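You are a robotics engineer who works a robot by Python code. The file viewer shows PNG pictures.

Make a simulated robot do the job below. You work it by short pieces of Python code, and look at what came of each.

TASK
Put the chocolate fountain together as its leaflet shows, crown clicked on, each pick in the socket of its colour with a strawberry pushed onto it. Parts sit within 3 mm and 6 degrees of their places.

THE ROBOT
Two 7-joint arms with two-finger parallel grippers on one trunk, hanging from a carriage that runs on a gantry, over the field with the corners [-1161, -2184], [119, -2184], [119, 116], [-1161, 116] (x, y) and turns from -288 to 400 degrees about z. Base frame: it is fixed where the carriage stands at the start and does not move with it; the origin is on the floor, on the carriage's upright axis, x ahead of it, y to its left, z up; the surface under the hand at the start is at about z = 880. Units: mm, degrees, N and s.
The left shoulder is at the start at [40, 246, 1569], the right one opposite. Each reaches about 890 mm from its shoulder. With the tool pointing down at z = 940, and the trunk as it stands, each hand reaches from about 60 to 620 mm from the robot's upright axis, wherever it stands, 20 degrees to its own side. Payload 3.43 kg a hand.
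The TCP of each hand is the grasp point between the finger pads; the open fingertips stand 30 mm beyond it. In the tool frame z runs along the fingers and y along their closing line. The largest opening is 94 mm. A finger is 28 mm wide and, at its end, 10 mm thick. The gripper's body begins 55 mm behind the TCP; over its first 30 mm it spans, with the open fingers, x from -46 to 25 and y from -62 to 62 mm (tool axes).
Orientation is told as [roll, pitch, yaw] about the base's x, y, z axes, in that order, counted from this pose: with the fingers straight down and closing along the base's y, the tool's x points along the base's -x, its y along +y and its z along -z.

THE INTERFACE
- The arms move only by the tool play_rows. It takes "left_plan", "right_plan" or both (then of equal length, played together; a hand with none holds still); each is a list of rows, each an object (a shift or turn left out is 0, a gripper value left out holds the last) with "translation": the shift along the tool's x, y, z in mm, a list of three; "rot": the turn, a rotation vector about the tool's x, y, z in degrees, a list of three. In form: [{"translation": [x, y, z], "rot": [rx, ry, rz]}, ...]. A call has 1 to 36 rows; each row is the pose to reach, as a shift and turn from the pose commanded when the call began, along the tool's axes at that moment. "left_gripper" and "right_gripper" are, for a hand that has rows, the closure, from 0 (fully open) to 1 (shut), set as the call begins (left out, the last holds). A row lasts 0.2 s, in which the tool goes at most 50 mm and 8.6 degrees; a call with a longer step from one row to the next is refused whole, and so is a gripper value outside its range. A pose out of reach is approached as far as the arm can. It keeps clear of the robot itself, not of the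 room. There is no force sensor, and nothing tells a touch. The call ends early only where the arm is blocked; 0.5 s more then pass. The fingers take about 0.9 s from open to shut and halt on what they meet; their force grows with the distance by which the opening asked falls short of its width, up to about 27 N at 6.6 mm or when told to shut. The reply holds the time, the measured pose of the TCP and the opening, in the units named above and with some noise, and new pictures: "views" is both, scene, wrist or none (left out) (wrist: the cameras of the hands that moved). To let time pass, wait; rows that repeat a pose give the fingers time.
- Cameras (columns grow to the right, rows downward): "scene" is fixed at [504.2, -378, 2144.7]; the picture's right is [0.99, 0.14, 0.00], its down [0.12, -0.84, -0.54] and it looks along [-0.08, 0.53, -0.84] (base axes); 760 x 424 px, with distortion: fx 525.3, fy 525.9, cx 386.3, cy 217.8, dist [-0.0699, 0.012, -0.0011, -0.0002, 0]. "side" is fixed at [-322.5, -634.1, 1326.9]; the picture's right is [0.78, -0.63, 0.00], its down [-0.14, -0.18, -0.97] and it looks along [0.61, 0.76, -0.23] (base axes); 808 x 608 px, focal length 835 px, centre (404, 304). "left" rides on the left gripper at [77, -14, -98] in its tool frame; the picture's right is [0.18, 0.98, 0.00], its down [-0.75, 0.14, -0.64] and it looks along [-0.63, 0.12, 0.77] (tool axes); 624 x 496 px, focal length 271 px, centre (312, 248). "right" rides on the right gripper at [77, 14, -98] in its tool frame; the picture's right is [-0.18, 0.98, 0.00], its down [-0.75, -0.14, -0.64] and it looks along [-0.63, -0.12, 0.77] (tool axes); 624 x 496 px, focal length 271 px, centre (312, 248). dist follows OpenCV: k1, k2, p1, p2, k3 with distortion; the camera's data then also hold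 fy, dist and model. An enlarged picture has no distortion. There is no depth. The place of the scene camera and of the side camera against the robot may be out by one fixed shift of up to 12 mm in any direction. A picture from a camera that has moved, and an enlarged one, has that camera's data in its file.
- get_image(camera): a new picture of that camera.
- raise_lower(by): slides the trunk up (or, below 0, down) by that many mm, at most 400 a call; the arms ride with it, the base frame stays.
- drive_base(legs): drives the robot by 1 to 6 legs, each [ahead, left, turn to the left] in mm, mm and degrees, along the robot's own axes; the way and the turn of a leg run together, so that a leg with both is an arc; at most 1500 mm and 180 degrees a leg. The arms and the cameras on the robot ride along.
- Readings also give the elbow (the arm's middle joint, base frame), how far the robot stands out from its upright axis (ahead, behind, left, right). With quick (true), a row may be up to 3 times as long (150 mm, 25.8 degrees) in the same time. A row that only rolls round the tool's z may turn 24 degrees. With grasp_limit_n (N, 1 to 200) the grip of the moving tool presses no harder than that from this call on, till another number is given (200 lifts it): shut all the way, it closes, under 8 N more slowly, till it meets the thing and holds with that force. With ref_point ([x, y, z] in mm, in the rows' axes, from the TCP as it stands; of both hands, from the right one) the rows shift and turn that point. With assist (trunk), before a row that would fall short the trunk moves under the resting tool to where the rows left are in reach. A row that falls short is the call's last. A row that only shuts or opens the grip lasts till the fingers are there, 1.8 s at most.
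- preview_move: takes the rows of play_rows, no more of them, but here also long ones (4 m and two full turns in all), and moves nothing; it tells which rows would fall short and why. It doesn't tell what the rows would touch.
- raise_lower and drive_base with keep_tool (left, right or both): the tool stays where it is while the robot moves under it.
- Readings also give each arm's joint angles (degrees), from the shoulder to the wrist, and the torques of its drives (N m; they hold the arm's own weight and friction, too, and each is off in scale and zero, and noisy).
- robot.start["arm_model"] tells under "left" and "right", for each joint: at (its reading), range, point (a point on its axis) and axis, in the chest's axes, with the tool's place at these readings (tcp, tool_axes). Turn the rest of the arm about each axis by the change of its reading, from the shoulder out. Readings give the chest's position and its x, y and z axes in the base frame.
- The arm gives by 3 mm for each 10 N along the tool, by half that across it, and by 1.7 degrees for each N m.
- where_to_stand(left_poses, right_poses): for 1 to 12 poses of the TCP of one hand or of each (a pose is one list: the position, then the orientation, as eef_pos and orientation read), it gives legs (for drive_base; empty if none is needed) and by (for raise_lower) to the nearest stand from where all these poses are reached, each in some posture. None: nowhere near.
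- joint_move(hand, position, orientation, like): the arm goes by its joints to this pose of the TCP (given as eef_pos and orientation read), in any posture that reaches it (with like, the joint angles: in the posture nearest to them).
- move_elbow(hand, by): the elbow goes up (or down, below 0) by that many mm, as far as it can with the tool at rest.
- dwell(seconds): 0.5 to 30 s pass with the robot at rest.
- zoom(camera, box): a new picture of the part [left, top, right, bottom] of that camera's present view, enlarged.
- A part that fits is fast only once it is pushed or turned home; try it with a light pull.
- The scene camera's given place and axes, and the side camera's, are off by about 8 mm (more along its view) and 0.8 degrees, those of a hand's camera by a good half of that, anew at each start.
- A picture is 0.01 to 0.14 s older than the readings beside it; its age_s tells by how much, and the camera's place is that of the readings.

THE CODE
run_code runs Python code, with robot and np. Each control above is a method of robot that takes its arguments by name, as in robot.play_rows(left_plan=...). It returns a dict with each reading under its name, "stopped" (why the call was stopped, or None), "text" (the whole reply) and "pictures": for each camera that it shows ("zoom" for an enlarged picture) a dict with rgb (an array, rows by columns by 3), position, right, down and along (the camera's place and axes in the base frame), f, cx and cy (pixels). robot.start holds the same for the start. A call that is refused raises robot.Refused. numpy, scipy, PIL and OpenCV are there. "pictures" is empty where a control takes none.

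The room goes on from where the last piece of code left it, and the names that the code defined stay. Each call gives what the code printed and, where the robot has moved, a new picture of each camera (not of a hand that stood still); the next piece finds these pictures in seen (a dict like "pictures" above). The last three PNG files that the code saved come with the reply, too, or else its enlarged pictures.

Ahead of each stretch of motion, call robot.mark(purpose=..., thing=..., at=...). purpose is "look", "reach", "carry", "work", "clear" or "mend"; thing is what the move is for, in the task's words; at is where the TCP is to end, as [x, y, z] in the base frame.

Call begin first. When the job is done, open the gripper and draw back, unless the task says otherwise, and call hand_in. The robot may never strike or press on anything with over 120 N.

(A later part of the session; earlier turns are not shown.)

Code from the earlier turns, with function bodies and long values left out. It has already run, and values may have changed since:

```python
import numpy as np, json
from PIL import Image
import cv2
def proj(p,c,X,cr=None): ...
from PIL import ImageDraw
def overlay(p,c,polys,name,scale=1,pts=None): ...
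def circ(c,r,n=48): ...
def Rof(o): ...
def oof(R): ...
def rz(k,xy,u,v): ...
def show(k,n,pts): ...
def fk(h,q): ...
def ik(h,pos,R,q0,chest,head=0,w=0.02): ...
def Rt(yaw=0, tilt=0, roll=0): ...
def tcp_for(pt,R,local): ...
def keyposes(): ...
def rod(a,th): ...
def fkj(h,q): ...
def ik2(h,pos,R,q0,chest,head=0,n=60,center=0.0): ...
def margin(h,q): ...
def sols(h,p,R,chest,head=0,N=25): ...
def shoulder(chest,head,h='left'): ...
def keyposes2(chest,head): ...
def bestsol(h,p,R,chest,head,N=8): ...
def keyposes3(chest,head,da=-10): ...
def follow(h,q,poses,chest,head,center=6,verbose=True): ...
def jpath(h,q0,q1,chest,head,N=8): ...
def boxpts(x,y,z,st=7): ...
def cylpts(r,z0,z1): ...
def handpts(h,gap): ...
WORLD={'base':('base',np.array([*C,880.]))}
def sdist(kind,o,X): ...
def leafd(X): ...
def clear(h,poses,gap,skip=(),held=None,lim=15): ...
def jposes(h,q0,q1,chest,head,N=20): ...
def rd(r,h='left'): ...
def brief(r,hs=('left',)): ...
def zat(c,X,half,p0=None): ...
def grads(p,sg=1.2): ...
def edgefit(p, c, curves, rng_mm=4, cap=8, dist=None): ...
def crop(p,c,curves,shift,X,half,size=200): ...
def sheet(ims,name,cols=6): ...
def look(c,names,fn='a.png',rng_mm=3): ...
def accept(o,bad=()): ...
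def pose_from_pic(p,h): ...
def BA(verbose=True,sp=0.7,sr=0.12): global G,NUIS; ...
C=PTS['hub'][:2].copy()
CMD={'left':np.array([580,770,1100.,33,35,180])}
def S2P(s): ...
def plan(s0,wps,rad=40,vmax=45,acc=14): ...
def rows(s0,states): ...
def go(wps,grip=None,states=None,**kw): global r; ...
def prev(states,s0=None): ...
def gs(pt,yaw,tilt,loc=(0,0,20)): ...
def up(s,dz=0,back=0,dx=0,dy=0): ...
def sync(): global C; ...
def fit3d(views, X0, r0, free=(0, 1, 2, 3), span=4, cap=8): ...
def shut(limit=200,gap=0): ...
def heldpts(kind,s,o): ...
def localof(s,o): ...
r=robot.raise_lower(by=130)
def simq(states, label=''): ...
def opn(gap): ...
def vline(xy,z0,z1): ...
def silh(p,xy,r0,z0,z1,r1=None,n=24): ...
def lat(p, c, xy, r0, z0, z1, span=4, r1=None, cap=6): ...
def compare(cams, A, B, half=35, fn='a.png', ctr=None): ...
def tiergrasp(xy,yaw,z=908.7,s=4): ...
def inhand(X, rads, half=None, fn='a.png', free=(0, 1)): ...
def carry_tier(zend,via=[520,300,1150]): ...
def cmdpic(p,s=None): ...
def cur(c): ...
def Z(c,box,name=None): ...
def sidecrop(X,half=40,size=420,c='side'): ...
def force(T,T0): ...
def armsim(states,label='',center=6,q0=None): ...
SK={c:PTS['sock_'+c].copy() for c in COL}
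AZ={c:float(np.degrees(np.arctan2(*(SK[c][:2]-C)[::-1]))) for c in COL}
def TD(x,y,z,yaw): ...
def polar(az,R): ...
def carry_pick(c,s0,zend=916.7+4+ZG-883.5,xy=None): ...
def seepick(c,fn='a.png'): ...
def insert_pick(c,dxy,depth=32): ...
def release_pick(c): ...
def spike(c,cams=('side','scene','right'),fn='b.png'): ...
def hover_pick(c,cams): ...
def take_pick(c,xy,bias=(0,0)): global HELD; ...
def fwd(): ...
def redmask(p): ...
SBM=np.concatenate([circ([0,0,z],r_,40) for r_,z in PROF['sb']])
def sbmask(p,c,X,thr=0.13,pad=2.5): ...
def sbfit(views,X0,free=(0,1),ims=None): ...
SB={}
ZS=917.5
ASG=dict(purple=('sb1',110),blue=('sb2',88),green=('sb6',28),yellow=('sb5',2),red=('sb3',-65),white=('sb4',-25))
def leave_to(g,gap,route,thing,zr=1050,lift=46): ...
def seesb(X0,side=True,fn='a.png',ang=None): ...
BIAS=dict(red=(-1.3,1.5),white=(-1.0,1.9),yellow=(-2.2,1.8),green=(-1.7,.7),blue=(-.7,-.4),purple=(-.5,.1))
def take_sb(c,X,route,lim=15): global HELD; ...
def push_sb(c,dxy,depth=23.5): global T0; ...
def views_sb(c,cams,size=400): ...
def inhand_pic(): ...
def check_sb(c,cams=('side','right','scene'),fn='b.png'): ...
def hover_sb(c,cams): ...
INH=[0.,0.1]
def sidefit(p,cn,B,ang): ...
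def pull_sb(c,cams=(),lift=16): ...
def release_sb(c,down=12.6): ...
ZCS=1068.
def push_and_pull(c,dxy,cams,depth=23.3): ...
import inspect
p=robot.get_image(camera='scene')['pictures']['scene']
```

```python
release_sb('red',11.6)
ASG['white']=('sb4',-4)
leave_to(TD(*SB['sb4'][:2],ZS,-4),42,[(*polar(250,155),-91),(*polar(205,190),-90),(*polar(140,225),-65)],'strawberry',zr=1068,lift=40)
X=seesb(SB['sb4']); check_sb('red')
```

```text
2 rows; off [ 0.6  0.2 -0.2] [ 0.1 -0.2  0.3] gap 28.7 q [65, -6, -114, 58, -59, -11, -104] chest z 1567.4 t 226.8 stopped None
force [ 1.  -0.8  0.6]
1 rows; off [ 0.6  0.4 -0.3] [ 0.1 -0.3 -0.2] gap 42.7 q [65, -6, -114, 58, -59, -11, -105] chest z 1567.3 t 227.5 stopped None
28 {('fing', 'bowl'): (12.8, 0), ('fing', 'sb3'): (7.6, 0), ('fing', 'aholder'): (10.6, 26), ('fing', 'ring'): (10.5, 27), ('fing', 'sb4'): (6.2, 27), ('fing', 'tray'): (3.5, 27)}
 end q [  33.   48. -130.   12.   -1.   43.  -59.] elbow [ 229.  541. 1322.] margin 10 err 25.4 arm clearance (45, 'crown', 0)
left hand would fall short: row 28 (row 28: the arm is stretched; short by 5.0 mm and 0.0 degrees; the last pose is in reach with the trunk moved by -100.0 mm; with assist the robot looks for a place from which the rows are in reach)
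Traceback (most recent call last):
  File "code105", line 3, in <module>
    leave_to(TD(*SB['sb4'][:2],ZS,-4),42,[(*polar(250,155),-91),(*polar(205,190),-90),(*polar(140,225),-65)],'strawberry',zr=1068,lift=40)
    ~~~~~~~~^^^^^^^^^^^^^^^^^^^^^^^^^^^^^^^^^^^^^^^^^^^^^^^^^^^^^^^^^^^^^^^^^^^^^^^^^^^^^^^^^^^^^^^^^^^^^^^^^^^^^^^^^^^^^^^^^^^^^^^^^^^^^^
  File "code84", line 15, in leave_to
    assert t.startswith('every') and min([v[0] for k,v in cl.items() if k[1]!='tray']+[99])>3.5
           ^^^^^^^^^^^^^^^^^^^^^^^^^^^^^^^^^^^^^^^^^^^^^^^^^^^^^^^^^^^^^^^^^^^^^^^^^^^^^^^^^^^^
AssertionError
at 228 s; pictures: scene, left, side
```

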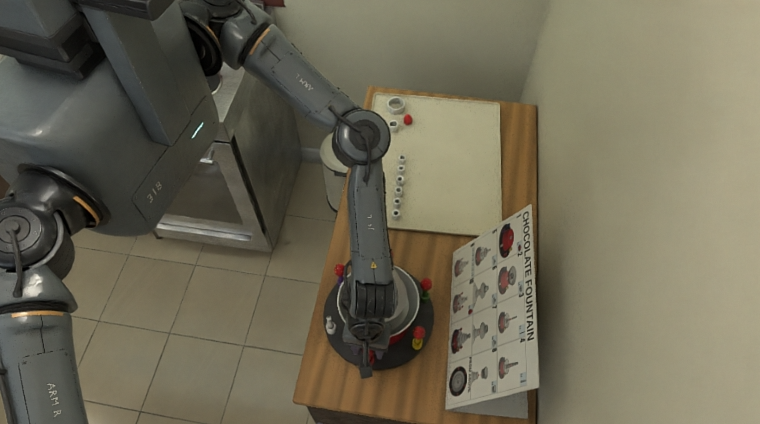

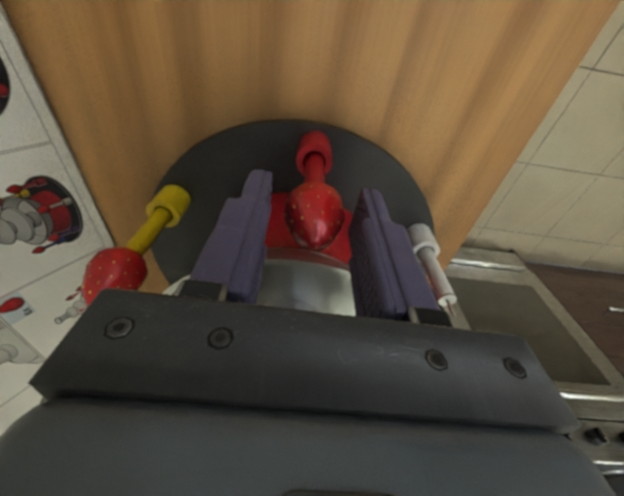

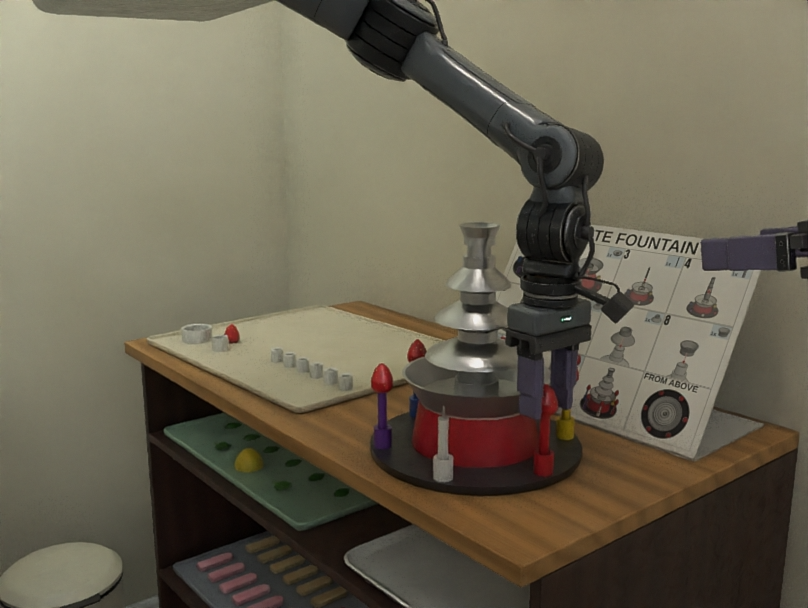

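```python
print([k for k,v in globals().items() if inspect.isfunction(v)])
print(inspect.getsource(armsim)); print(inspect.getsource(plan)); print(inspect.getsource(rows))
g=TD(*SB['sb4'][:2],ZS,-4)
s0=CMD['left'].copy()
for zz in (20,30,40,55):
    route=[(*polar(250,155),-91),(*polar(205,190),-90),(*polar(140,225),-65)]
    wp=[(TD(x,y,1068,yw),45,70) for x,y,yw in route]
    st=plan(s0,[(up(s0,40),22,0),(TD(*s0[:2],1068,s0[3]),35,18)]+wp+[(TD(*g[:2],g[2]+110,g[3]),45,35),(up(g,zz),28,0)])
    print(zz,len(st),robot.preview_move(left_plan=rows(s0,st))['text']); armsim(st)
print(robot.where_to_stand(left_poses=[[*g[:3],0,0,176]])['text'])
print(r['left_orientation'] if 'left_orientation' in r else r.keys())
```

```text
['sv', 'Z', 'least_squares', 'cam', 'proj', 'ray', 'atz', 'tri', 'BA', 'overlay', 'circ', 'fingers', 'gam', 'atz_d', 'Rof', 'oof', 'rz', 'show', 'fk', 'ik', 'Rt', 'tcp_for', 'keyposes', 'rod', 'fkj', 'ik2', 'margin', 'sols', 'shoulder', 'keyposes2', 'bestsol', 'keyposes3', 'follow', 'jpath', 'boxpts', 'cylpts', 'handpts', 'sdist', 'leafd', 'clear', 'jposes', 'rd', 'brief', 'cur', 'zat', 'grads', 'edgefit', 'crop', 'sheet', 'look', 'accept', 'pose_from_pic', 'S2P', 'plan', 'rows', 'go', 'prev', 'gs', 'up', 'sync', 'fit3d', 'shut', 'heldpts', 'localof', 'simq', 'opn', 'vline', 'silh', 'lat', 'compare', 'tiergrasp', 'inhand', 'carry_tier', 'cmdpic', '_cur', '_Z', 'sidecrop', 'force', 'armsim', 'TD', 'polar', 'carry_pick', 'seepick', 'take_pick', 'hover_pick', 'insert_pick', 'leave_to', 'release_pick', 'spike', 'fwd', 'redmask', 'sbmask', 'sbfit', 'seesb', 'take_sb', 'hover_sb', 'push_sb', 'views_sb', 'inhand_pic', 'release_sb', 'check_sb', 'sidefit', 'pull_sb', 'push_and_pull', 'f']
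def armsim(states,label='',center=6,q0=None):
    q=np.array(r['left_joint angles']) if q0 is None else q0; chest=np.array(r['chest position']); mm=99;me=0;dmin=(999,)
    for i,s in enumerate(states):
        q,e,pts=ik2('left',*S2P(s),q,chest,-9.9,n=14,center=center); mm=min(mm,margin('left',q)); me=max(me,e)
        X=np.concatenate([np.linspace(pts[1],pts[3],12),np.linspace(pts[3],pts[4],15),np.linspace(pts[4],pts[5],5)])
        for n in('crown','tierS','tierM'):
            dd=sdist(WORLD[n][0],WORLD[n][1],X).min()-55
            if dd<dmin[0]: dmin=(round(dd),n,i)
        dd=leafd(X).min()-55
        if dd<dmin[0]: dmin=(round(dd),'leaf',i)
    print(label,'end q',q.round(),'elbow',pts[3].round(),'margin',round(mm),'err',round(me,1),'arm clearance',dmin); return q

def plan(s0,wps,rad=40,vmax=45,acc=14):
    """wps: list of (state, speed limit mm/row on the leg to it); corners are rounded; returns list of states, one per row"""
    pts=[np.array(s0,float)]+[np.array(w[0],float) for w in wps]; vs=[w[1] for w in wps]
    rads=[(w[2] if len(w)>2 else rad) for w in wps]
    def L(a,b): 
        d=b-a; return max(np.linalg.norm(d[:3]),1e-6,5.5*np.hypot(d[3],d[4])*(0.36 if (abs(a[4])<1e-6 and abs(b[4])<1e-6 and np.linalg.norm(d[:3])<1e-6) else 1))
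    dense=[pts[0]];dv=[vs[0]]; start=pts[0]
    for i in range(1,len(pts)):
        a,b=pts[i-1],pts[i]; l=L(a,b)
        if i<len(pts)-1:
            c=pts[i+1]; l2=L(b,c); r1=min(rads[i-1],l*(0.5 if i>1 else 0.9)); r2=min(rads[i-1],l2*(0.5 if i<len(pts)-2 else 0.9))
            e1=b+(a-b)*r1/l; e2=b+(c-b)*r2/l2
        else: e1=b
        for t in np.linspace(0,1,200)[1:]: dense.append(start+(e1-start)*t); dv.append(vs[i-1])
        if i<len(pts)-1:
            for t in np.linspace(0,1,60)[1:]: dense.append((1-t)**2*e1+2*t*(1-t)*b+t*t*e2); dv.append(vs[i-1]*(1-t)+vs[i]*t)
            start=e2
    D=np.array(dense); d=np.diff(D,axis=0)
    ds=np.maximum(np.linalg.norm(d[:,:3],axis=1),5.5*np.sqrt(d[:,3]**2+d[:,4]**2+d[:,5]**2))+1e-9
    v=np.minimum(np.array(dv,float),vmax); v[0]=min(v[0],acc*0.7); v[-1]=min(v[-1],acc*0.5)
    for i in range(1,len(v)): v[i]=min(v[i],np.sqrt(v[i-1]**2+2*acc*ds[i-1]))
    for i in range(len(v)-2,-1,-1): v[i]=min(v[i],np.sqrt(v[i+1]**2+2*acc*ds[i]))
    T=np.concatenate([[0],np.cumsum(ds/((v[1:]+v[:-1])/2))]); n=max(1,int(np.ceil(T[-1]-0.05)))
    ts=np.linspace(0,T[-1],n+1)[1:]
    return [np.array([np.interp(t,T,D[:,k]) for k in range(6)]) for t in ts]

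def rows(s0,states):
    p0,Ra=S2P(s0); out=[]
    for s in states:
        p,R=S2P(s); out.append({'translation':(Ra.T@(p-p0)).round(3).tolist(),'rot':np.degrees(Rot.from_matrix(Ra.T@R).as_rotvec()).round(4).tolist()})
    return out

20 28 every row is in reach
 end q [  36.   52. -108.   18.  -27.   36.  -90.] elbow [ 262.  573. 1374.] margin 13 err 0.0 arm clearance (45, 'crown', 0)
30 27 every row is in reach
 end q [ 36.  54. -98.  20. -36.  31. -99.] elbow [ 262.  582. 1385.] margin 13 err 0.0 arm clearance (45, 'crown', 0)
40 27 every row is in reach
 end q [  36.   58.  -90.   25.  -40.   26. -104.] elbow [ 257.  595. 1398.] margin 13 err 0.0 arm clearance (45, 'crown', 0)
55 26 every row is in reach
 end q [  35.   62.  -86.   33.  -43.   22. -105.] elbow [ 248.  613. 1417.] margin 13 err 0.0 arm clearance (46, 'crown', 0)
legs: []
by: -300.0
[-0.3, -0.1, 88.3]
at 228 s; pictures: scene, side
```

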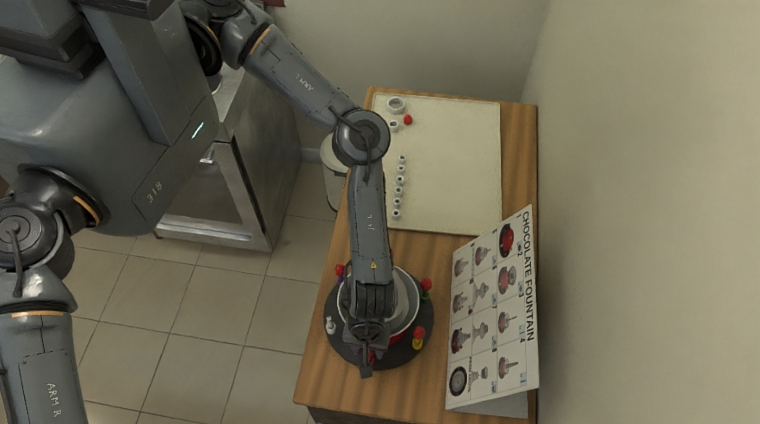

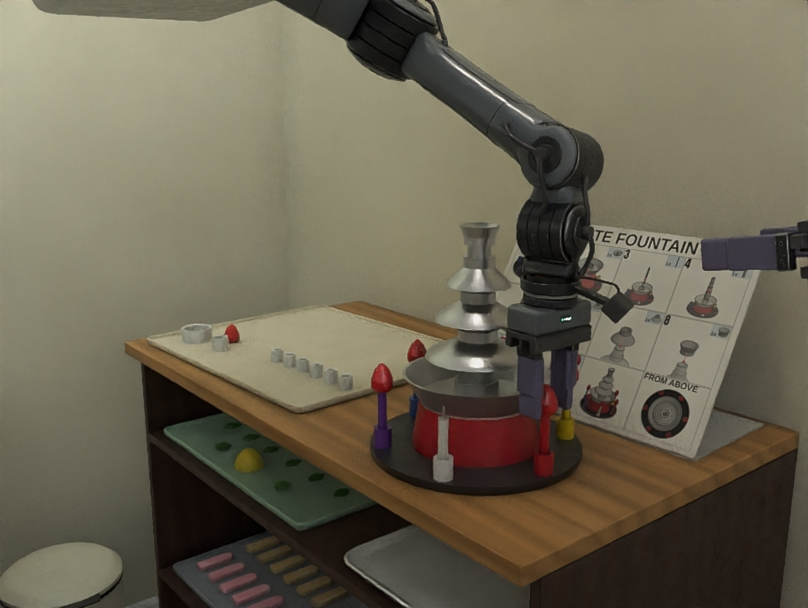

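```python
pR,RR=rd(r,'right') if 'hand' in inspect.signature(rd).parameters or len(inspect.signature(rd).parameters)>1 else (None,None)
print(pR, clear('right',[(pR-[0,0,50],RR)],10,lim=150))
route=[(*polar(250,155),-91),(*polar(205,190),-90),(*polar(140,225),-65)]
wp=[(TD(x,y,1068,yw),45,70) for x,y,yw in route]
stA=plan(s0,[(up(s0,40),22,0),(TD(*s0[:2],1068,s0[3]),35,18)]+wp+[(TD(*g[:2],g[2]+125,g[3]),45,35),(up(g,68),28,0)])
print(len(stA),clear('left',[S2P(s) for s in stA],42,lim=25)); qA=armsim(stA); print(robot.preview_move(left_plan=rows(s0,stA))['text'])
rs=r; r=dict(r); r['chest position']=list(np.array(rs['chest position'])-[0,0,50])
qB=armsim([up(g,18),up(g,9),g],q0=qA)
xy=SK['white'][:2]+BIAS['white']
stC=plan(g,[(up(g,18),16,0),(TD(*g[:2],ZCS-20,g[3]),40,60)]+[(TD(x,y,ZCS,yw),45,70) for x,y,yw in [(*polar(140,225),-100),(*polar(185,170),-140)]]+[(TD(*xy,ZCS-4,AZ['white']),45,20),(TD(*xy,1021,AZ['white']),20),(TD(*xy,997,AZ['white']),20)])
print(len(stC)); armsim(stC,q0=qB); r=rs
```

```text
[ 429.8 -249.4 1200.3] {}
26 {('fing', 'bowl'): (12.7, 0), ('fing', 'p_red'): (19.7, 0), ('fing', 'sb3'): (7.7, 0), ('body', 'tierM'): (24.8, 0)}
 end q [  35.   66.  -83.   38.  -44.   19. -105.] elbow [ 240.  625. 1432.] margin 13 err 0.0 arm clearance (46, 'crown', 0)
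every row is in reach
 end q [  35.   61.  -88.   31.  -42.   23. -105.] elbow [ 251.  608. 1362.] margin 29 err 0.0 arm clearance (432, 'crown', 2)
26
 end q [  72.    5. -119.   96.  -61.  -21. -141.] elbow [ 406.  296. 1399.] margin 5 err 0.0 arm clearance (41, 'crown', 25)
at 228 s; pictures: scene, side
```

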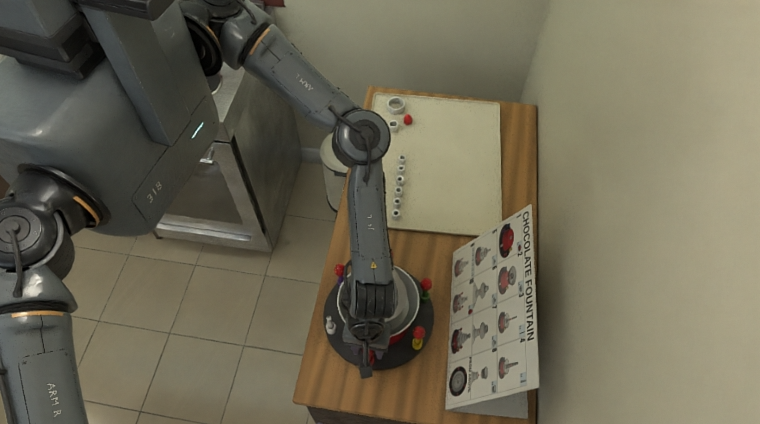

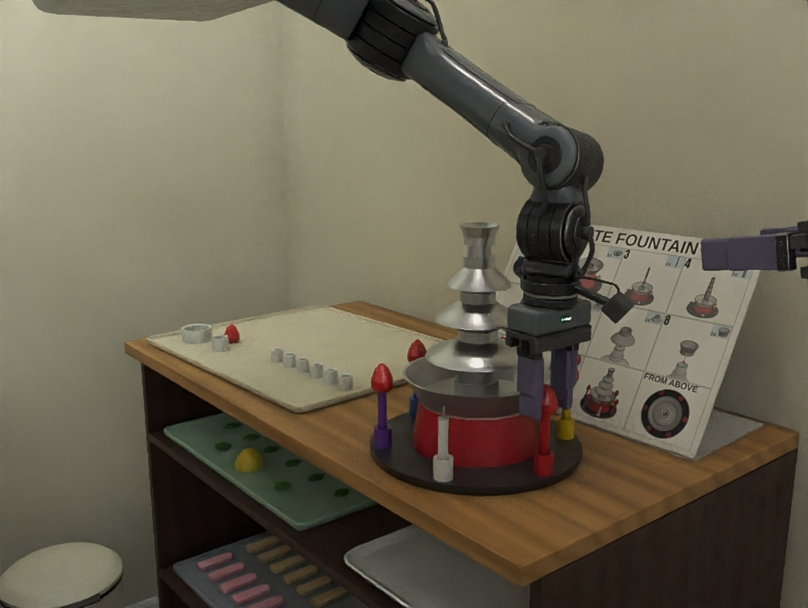

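```python
stA=plan(s0,[(up(s0,40),22,0),(TD(*s0[:2],1068,s0[3]),35,18)]+wp+[(TD(*g[:2],g[2]+125,g[3]),45,35),(up(g,60),28,0)])
t=robot.preview_move(left_plan=rows(s0,stA))['text']; print(t); assert t.startswith('every')
robot.mark(purpose='reach',thing='strawberry',at=g[:3].tolist())
go(None,states=stA)
z0=r['chest position'][2]
r=robot.raise_lower(by=-35); print(r['text'][:600])
CMD['left']=up(CMD['left'],-35)
print('chest moved',r['chest position'][2]-z0,'off',rd(r)[0]-CMD['left'][:3])
X=seesb(SB['sb4'],side=False); check_sb('red')
```

```text
every row is in reach
27 rows; off [-0.6  0.1  0.7] [ 0.1 -0.  -0.2] gap 42.7 q [48, 65, -118, 42, -26, 28, -85] chest z 1571.2 t 233.4 stopped None
time_s: 234.4
left_eef_pos: [408.8, 783.6, 942.5]
left_orientation: [-0.1, 0.1, 175.8]
left_finger_gap: 42.7
left_joint angles: [51.1, 65.4, -122.6, 43.5, -23.3, 28.1, -81.9]
left_joint torques: [9.71, 13.7, 1.09, -6.69, 0.14, 0.32, 0.28]
left_elbow: [259.3, 623.8, 1417.4]
right_eef_pos: [429.5, -249.4, 1165.4]
right_orientation: [-0.5, 80.0, -90.7]
right_finger_gap: 93.9
right_joint angles: [69.6, 53.8, -118.6, 66.6, 14.5, 80.2, -120.6]
right_joint torques: [17.67, 3.88, 7.76, -0.68, 1.27, 0.63, 0.05]
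right_elbow: [163.6, -423.1, 1442.4]
trunk travel left (down, up): [-687.0, 94.0]
robot x, y
chest moved -38.700000000000045 off [-0.02243678  0.97668574  0.        ]
berry ahead 0.71 left 0.08 [0.05] 0.56
at 234 s; pictures: scene, right, left, side, a.png, b.png
```

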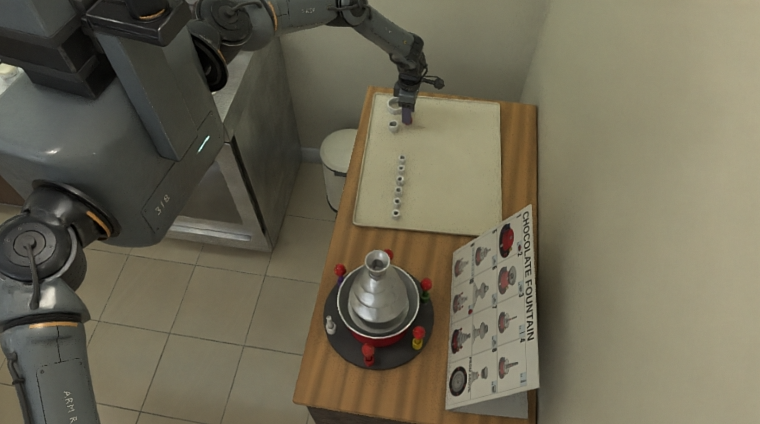

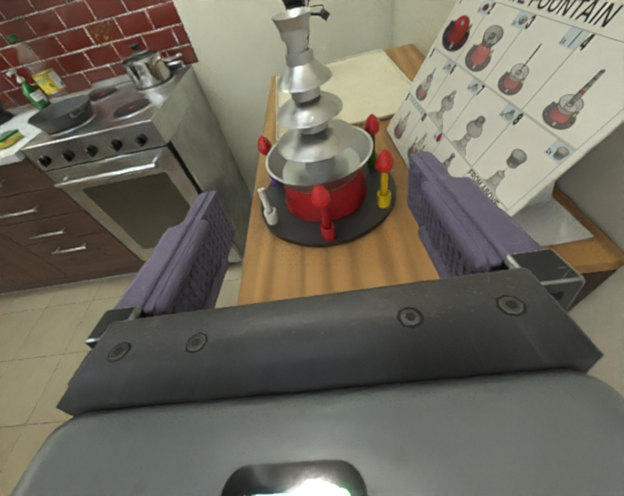

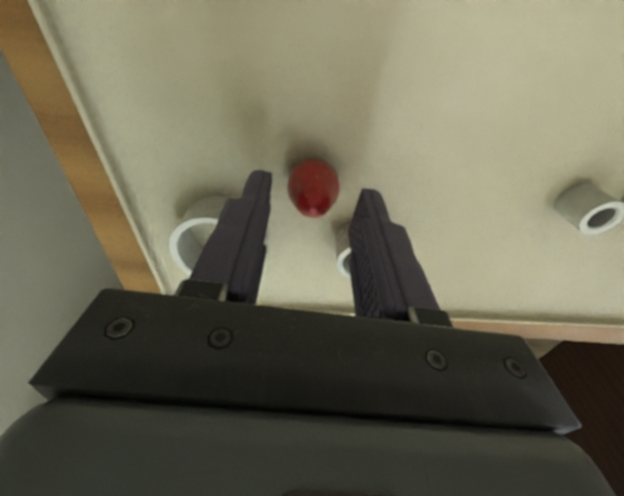

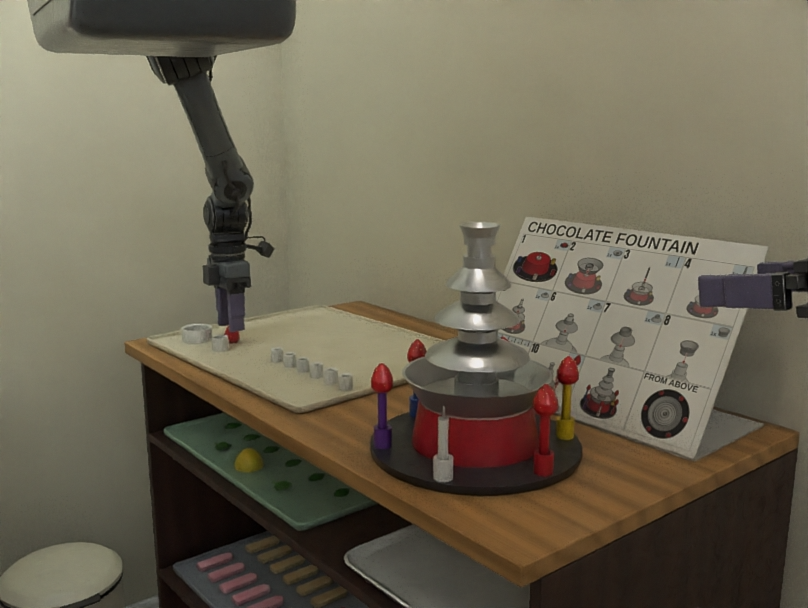

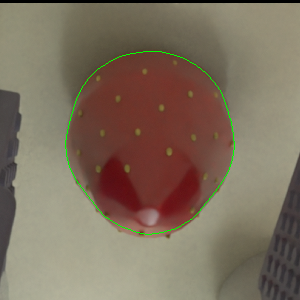

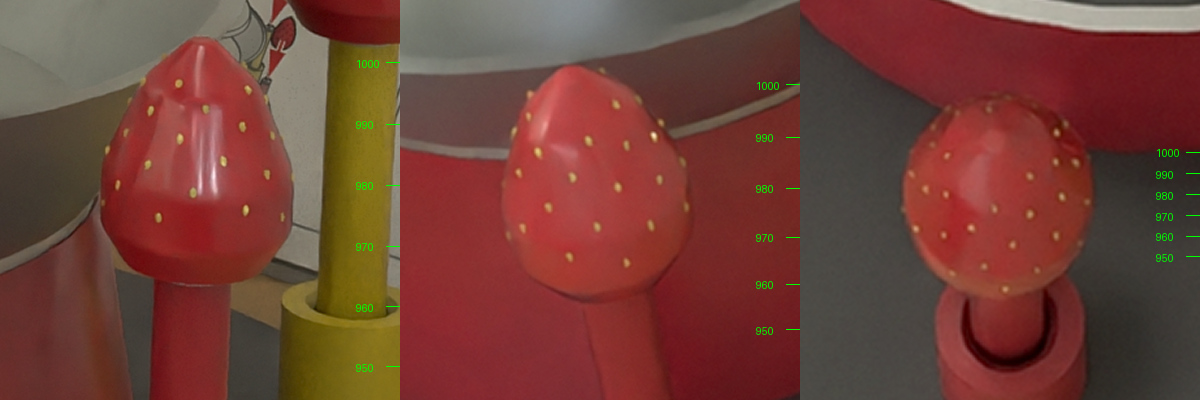

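```python
st=plan(CMD['left'],[(TD(*SB['sb4'][:2],ZS,-4),14)])
t=robot.preview_move(left_plan=rows(CMD['left'],st))['text']; print(t); assert t.startswith('every')
go(None,states=st)
X=seesb(X,side=False,fn='a.png')
take_sb('white',X,[(*polar(140,225),-100),(*polar(185,170),-140)])
xl=hover_sb('white',['side','right']); print(xl, INH)
```

```text
every row is in reach
2 rows; off [-0.6 -0.   1.8] [ 0.1 -0.  -0.2] gap 42.7 q [45, 60, -121, 34, -20, 32, -79] chest z 1532.5 t 235.3 stopped None
berry ahead 1.12 left 0.51 [0.01] 0.28
1 rows; off [ 0.2 -0.5 -1.2] [ 0.1 -0.1 -0.2] gap 27.9 q [44, 60, -121, 34, -19, 32, -79] chest z 1532.5 t 236.8 stopped None
berry ahead 0.51 left -0.07 [0.16] 0.55
25 {('fing', 'aholder'): (18.2, 0), ('fing', 'ring'): (20.9, 0), ('fing', 'bowl'): (12.7, 23), ('held', 'bowl'): (13.3, 23)}
 end q [  73.    5. -119.   98.  -62.  -20. -140.] elbow [ 409.  297. 1420.] margin 7 err 0.0 arm clearance (47, 'crown', 24)
every row is in reach
25 rows; off [-0.6 -0.5  0.5] [-0.2  0.1  0. ] gap 27.9 q [71, 6, -116, 97, -64, -22, -141] chest z 1536.0 t 242.1 stopped None
white pick-expected [1.96 0.28] | offset by hand camera [-1.92 -0.37]
[-1.91524834 -0.37245565] [0.5126285551249882, 0.1]
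at 242 s; pictures: scene, left, side, c.png, b.png, a.png
```

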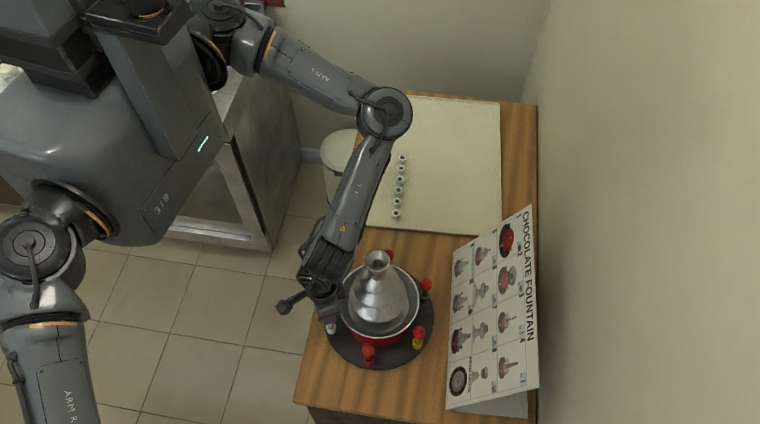

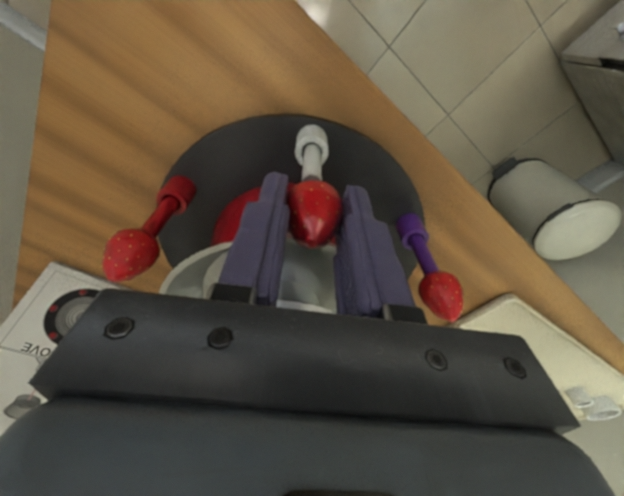

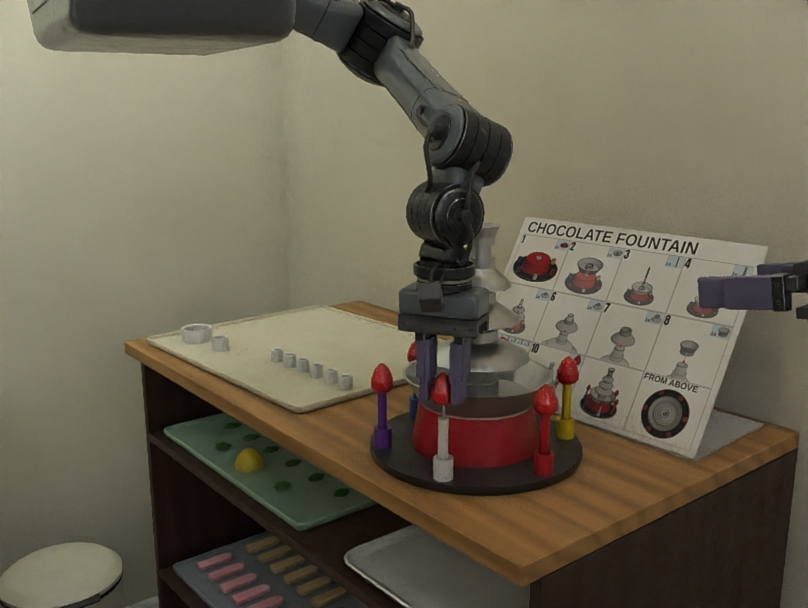

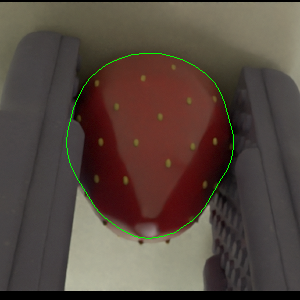

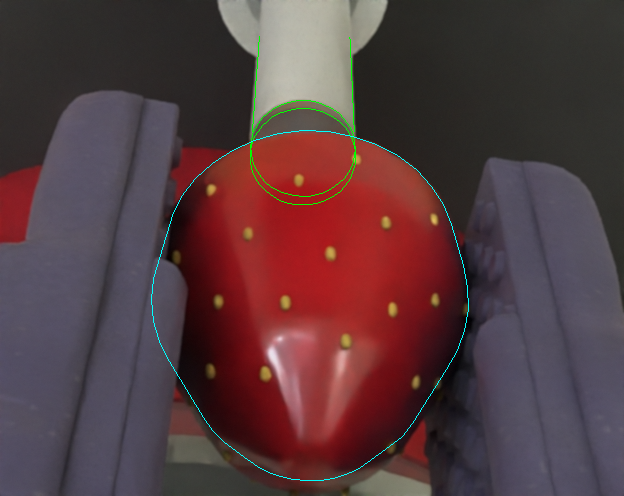

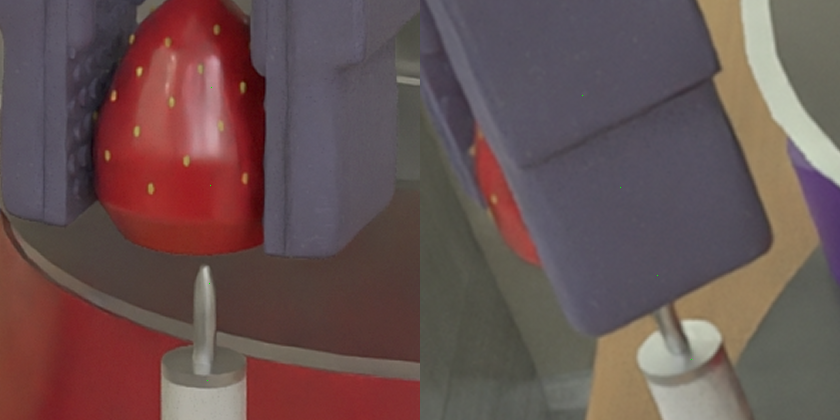

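```python
K0=np.array([*SK['white'][:2],967.6]); ims=[]
for k in ('right','side'):
    p=zat(k,[*SK['white'][:2],985],30)
    K=K0.copy(); o,nn,s1,r1=lat(p,k,K,5.9,940,962,4); K[:2]+=o*nn
    B=np.array([*(K[:2]+xl),CMD['left'][2]-34+0.8])
    hq=cv2.convexHull(proj(p,k,B+SBM).astype(np.float32))[:,0]
    overlay(p,k,[circ(K,5.95),vline(K,960,1000)]+silh(p,K,5.9,935,962),'t.png'); im=Image.open('t.png').copy(); ImageDraw.Draw(im).polygon([tuple(a) for a in hq],outline=(0,255,255)); ims.append(im); print(k,o,nn,im.size)
ims[0].save('a.png'); ims[1].save('b.png')
```

```text
right -1.5999999999999979 [0.9487702  0.31596695] (624, 496)
side -0.599999999999997 [ 0.73716569 -0.67571202] (808, 608)
at 242 s; pictures: t.png, a.png, b.png
```

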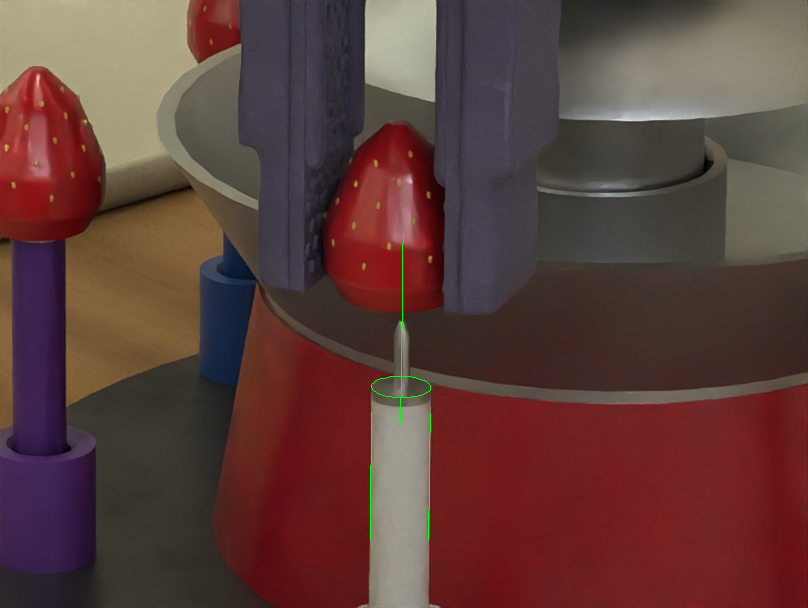

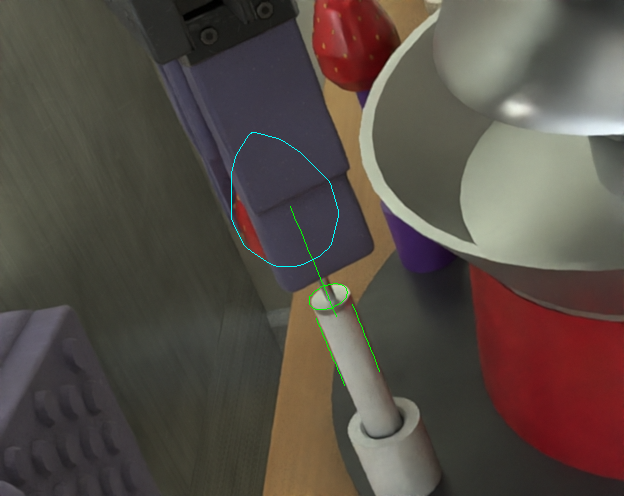

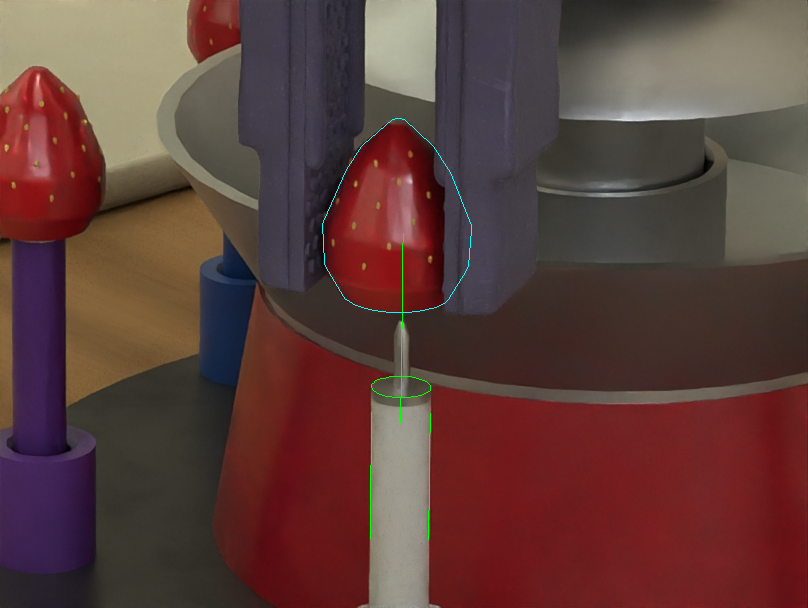

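```python
push_and_pull('white',[1.7,0.25],('side','right'),23.5)
```

```text
5 rows; off [-0.1 -1.   3.2] [-0.2  0.1  0. ] gap 27.9 q [69, 6, -118, 94, -61, -23, -144] chest z 1536.2 t 243.3 stopped None
force [-0.5  0.1  9.2]
2 rows; off [-0.2 -0.2  0.1] [-0.1 -0.  -0.1] gap 27.6 q [70, 6, -117, 96, -63, -22, -142] chest z 1535.9 t 244.3 stopped None
force [ 0.3 -1.9 -1.2]
at 244 s; pictures: scene, left, side, a.png, c.png
```

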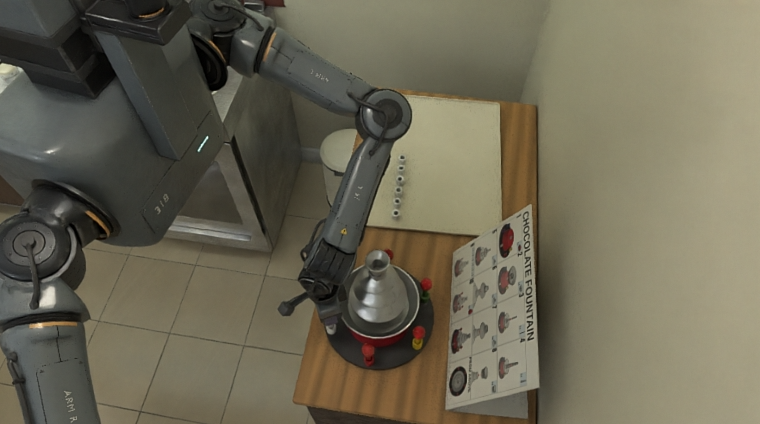

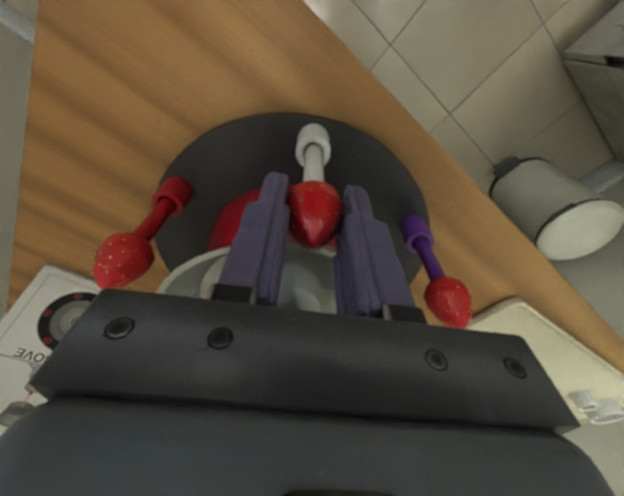

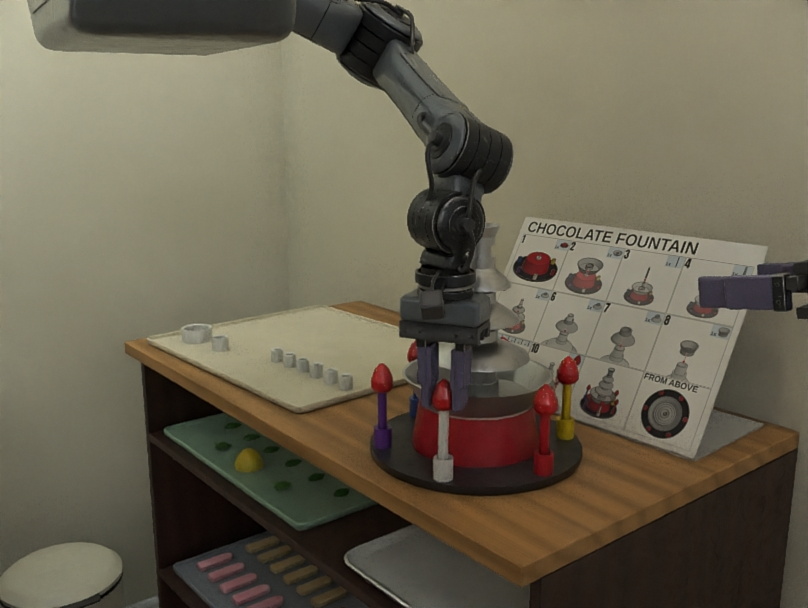

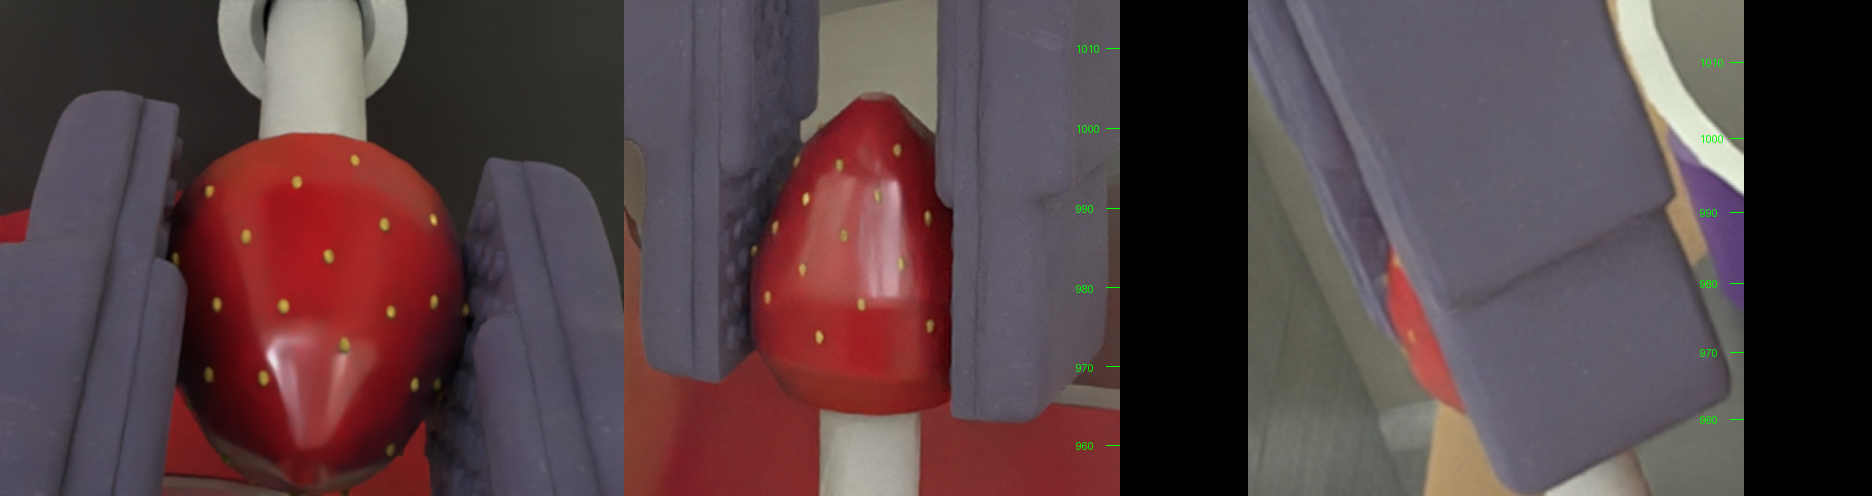

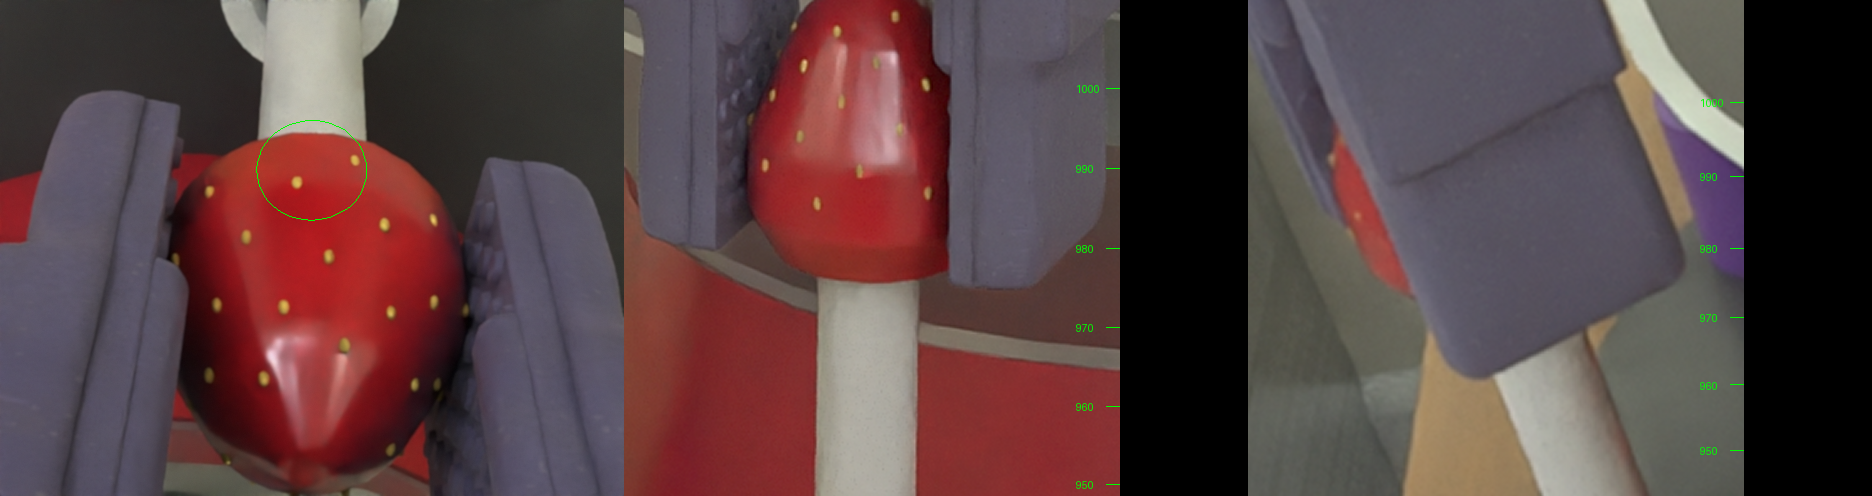

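```python
s0=up(CMD['left'],-12.0)
e=TD(*polar(165,235),1095,-140)
stE=plan(s0,[(up(s0,42),22,0),(TD(*s0[:2],1070,s0[3]),35,18),(e,40)])
print(len(stE),clear('left',[S2P(s) for s in stE],42,lim=25),clear('left',[S2P(s) for s in stE[4:]],94,lim=25),[round(s[2]) for s in stE]); armsim(stE)
t=robot.preview_move(left_plan=rows(CMD['left'],[s0]+stE))['text']; print(t); assert t.startswith('every')
release_sb('white',12.0)
robot.mark(purpose='clear',thing='strawberry',at=e[:3].tolist())
k=next(i for i,s in enumerate(stE) if s[2]>1064)
print(k,stE[k], clear('left',[S2P(s) for s in stE[k:]],94,lim=25))
```

```text
9 {('fing', 'bowl'): (11.8, 0), ('fing', 'p_white'): (18.9, 0), ('body', 'tierM'): (23.3, 0)} {} [1015, 1035, 1058, 1074, 1079, 1085, 1090, 1093, 1095]
 end q [  78.   12. -125.  134.  -70.  -34. -100.] elbow [ 421.  338. 1446.] margin 10 err 0.0 arm clearance (44, 'crown', 0)
every row is in reach
2 rows; off [-0.4 -0.9 -0.7] [ 0.   0.  -0.1] gap 27.6 q [69, 5, -118, 94, -61, -23, -144] chest z 1536.0 t 245.0 stopped None
force [ 0.7 -0.9  4.6]
1 rows; off [-0.1  0.9 -0.8] [ 0.   0.  -0.1] gap 42.6 q [69, 5, -118, 94, -61, -23, -144] chest z 1535.9 t 246.0 stopped None
3 [ 296.38544448   79.78868785 1073.79726522 -149.78763045    0.
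  180.        ] {}
at 246 s; pictures: scene, left, side
```

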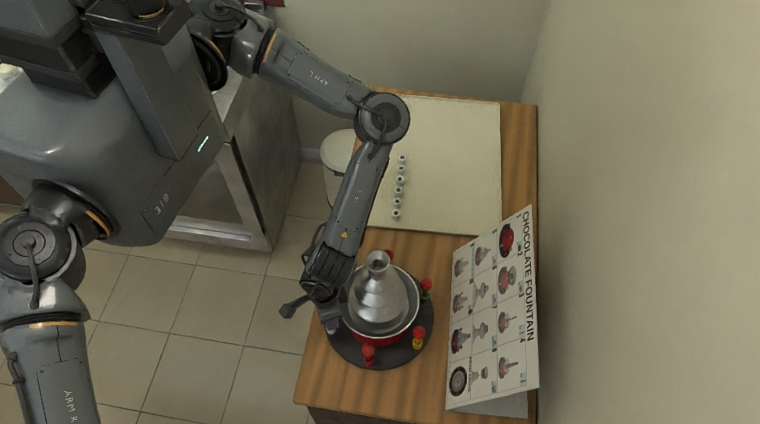

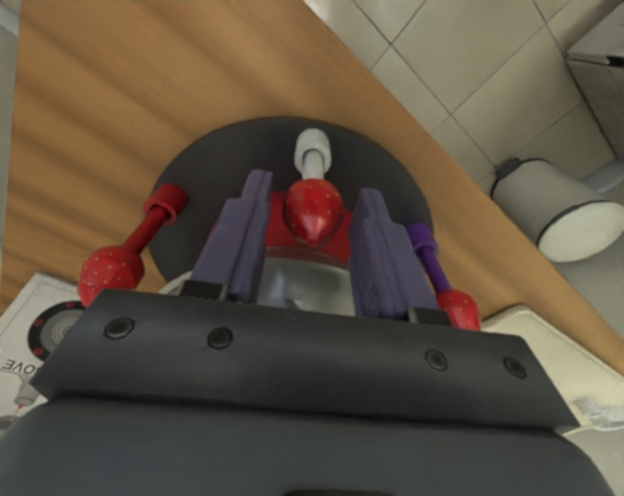

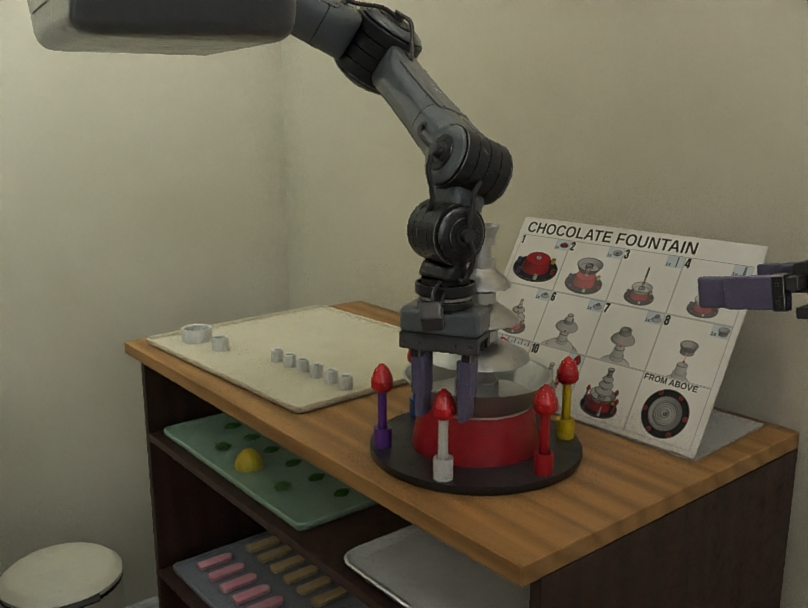

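```python
s0=CMD['left'].copy()
e=TD(*polar(145,265),1095,-130)
stE=plan(s0,[(up(s0,42),22,0),(TD(*s0[:2],1072,s0[3]),35,14),(TD(*polar(185,175),1085,-145),42,50),(e,42)])
cl=clear('left',[S2P(s) for s in stE],94,lim=30); print(len(stE),cl,clear('left',[S2P(s) for s in stE],42,lim=30)); armsim(stE)
t=robot.preview_move(left_plan=rows(s0,stE))['text']; print(t); assert t.startswith('every') and min([v[0] for v in cl.values()]+[99])>8
robot.mark(purpose='clear',thing='strawberry',at=e[:3].tolist())
go(None,grip=94,states=stE)
sheet([sidecrop([*SK[c][:2],977],32,330,'side') for c in ('purple','white','red','yellow','blue','green')],'a.png')
sheet([sidecrop([*C,1040],170,800,'side')],'b.png')
sheet([sidecrop([*C,1000],170,700,'scene'),sidecrop([*C,1020],190,700,'right')],'c.png')
```

```text
10 {('fing', 'bowl'): (19.2, 0), ('body', 'tierM'): (24.3, 0)} {('fing', 'bowl'): (11.8, 0), ('fing', 'p_white'): (19.3, 0), ('fing', 'sb4'): (7.7, 0), ('body', 'tierM'): (24.3, 0)}
 end q [  72.   38. -124.  141.  -71.  -43. -110.] elbow [ 385.  490. 1432.] margin 3 err 0.0 arm clearance (44, 'crown', 0)
every row is in reach
10 rows; off [-2.1 -0.4  0. ] [-0.1 -0.1 -0. ] gap 93.8 q [75, 36, -127, 141, -68, -43, -109] chest z 1535.9 t 248.5 stopped None
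at 248 s; pictures: scene, left, side, a.png, b.png, c.png
```

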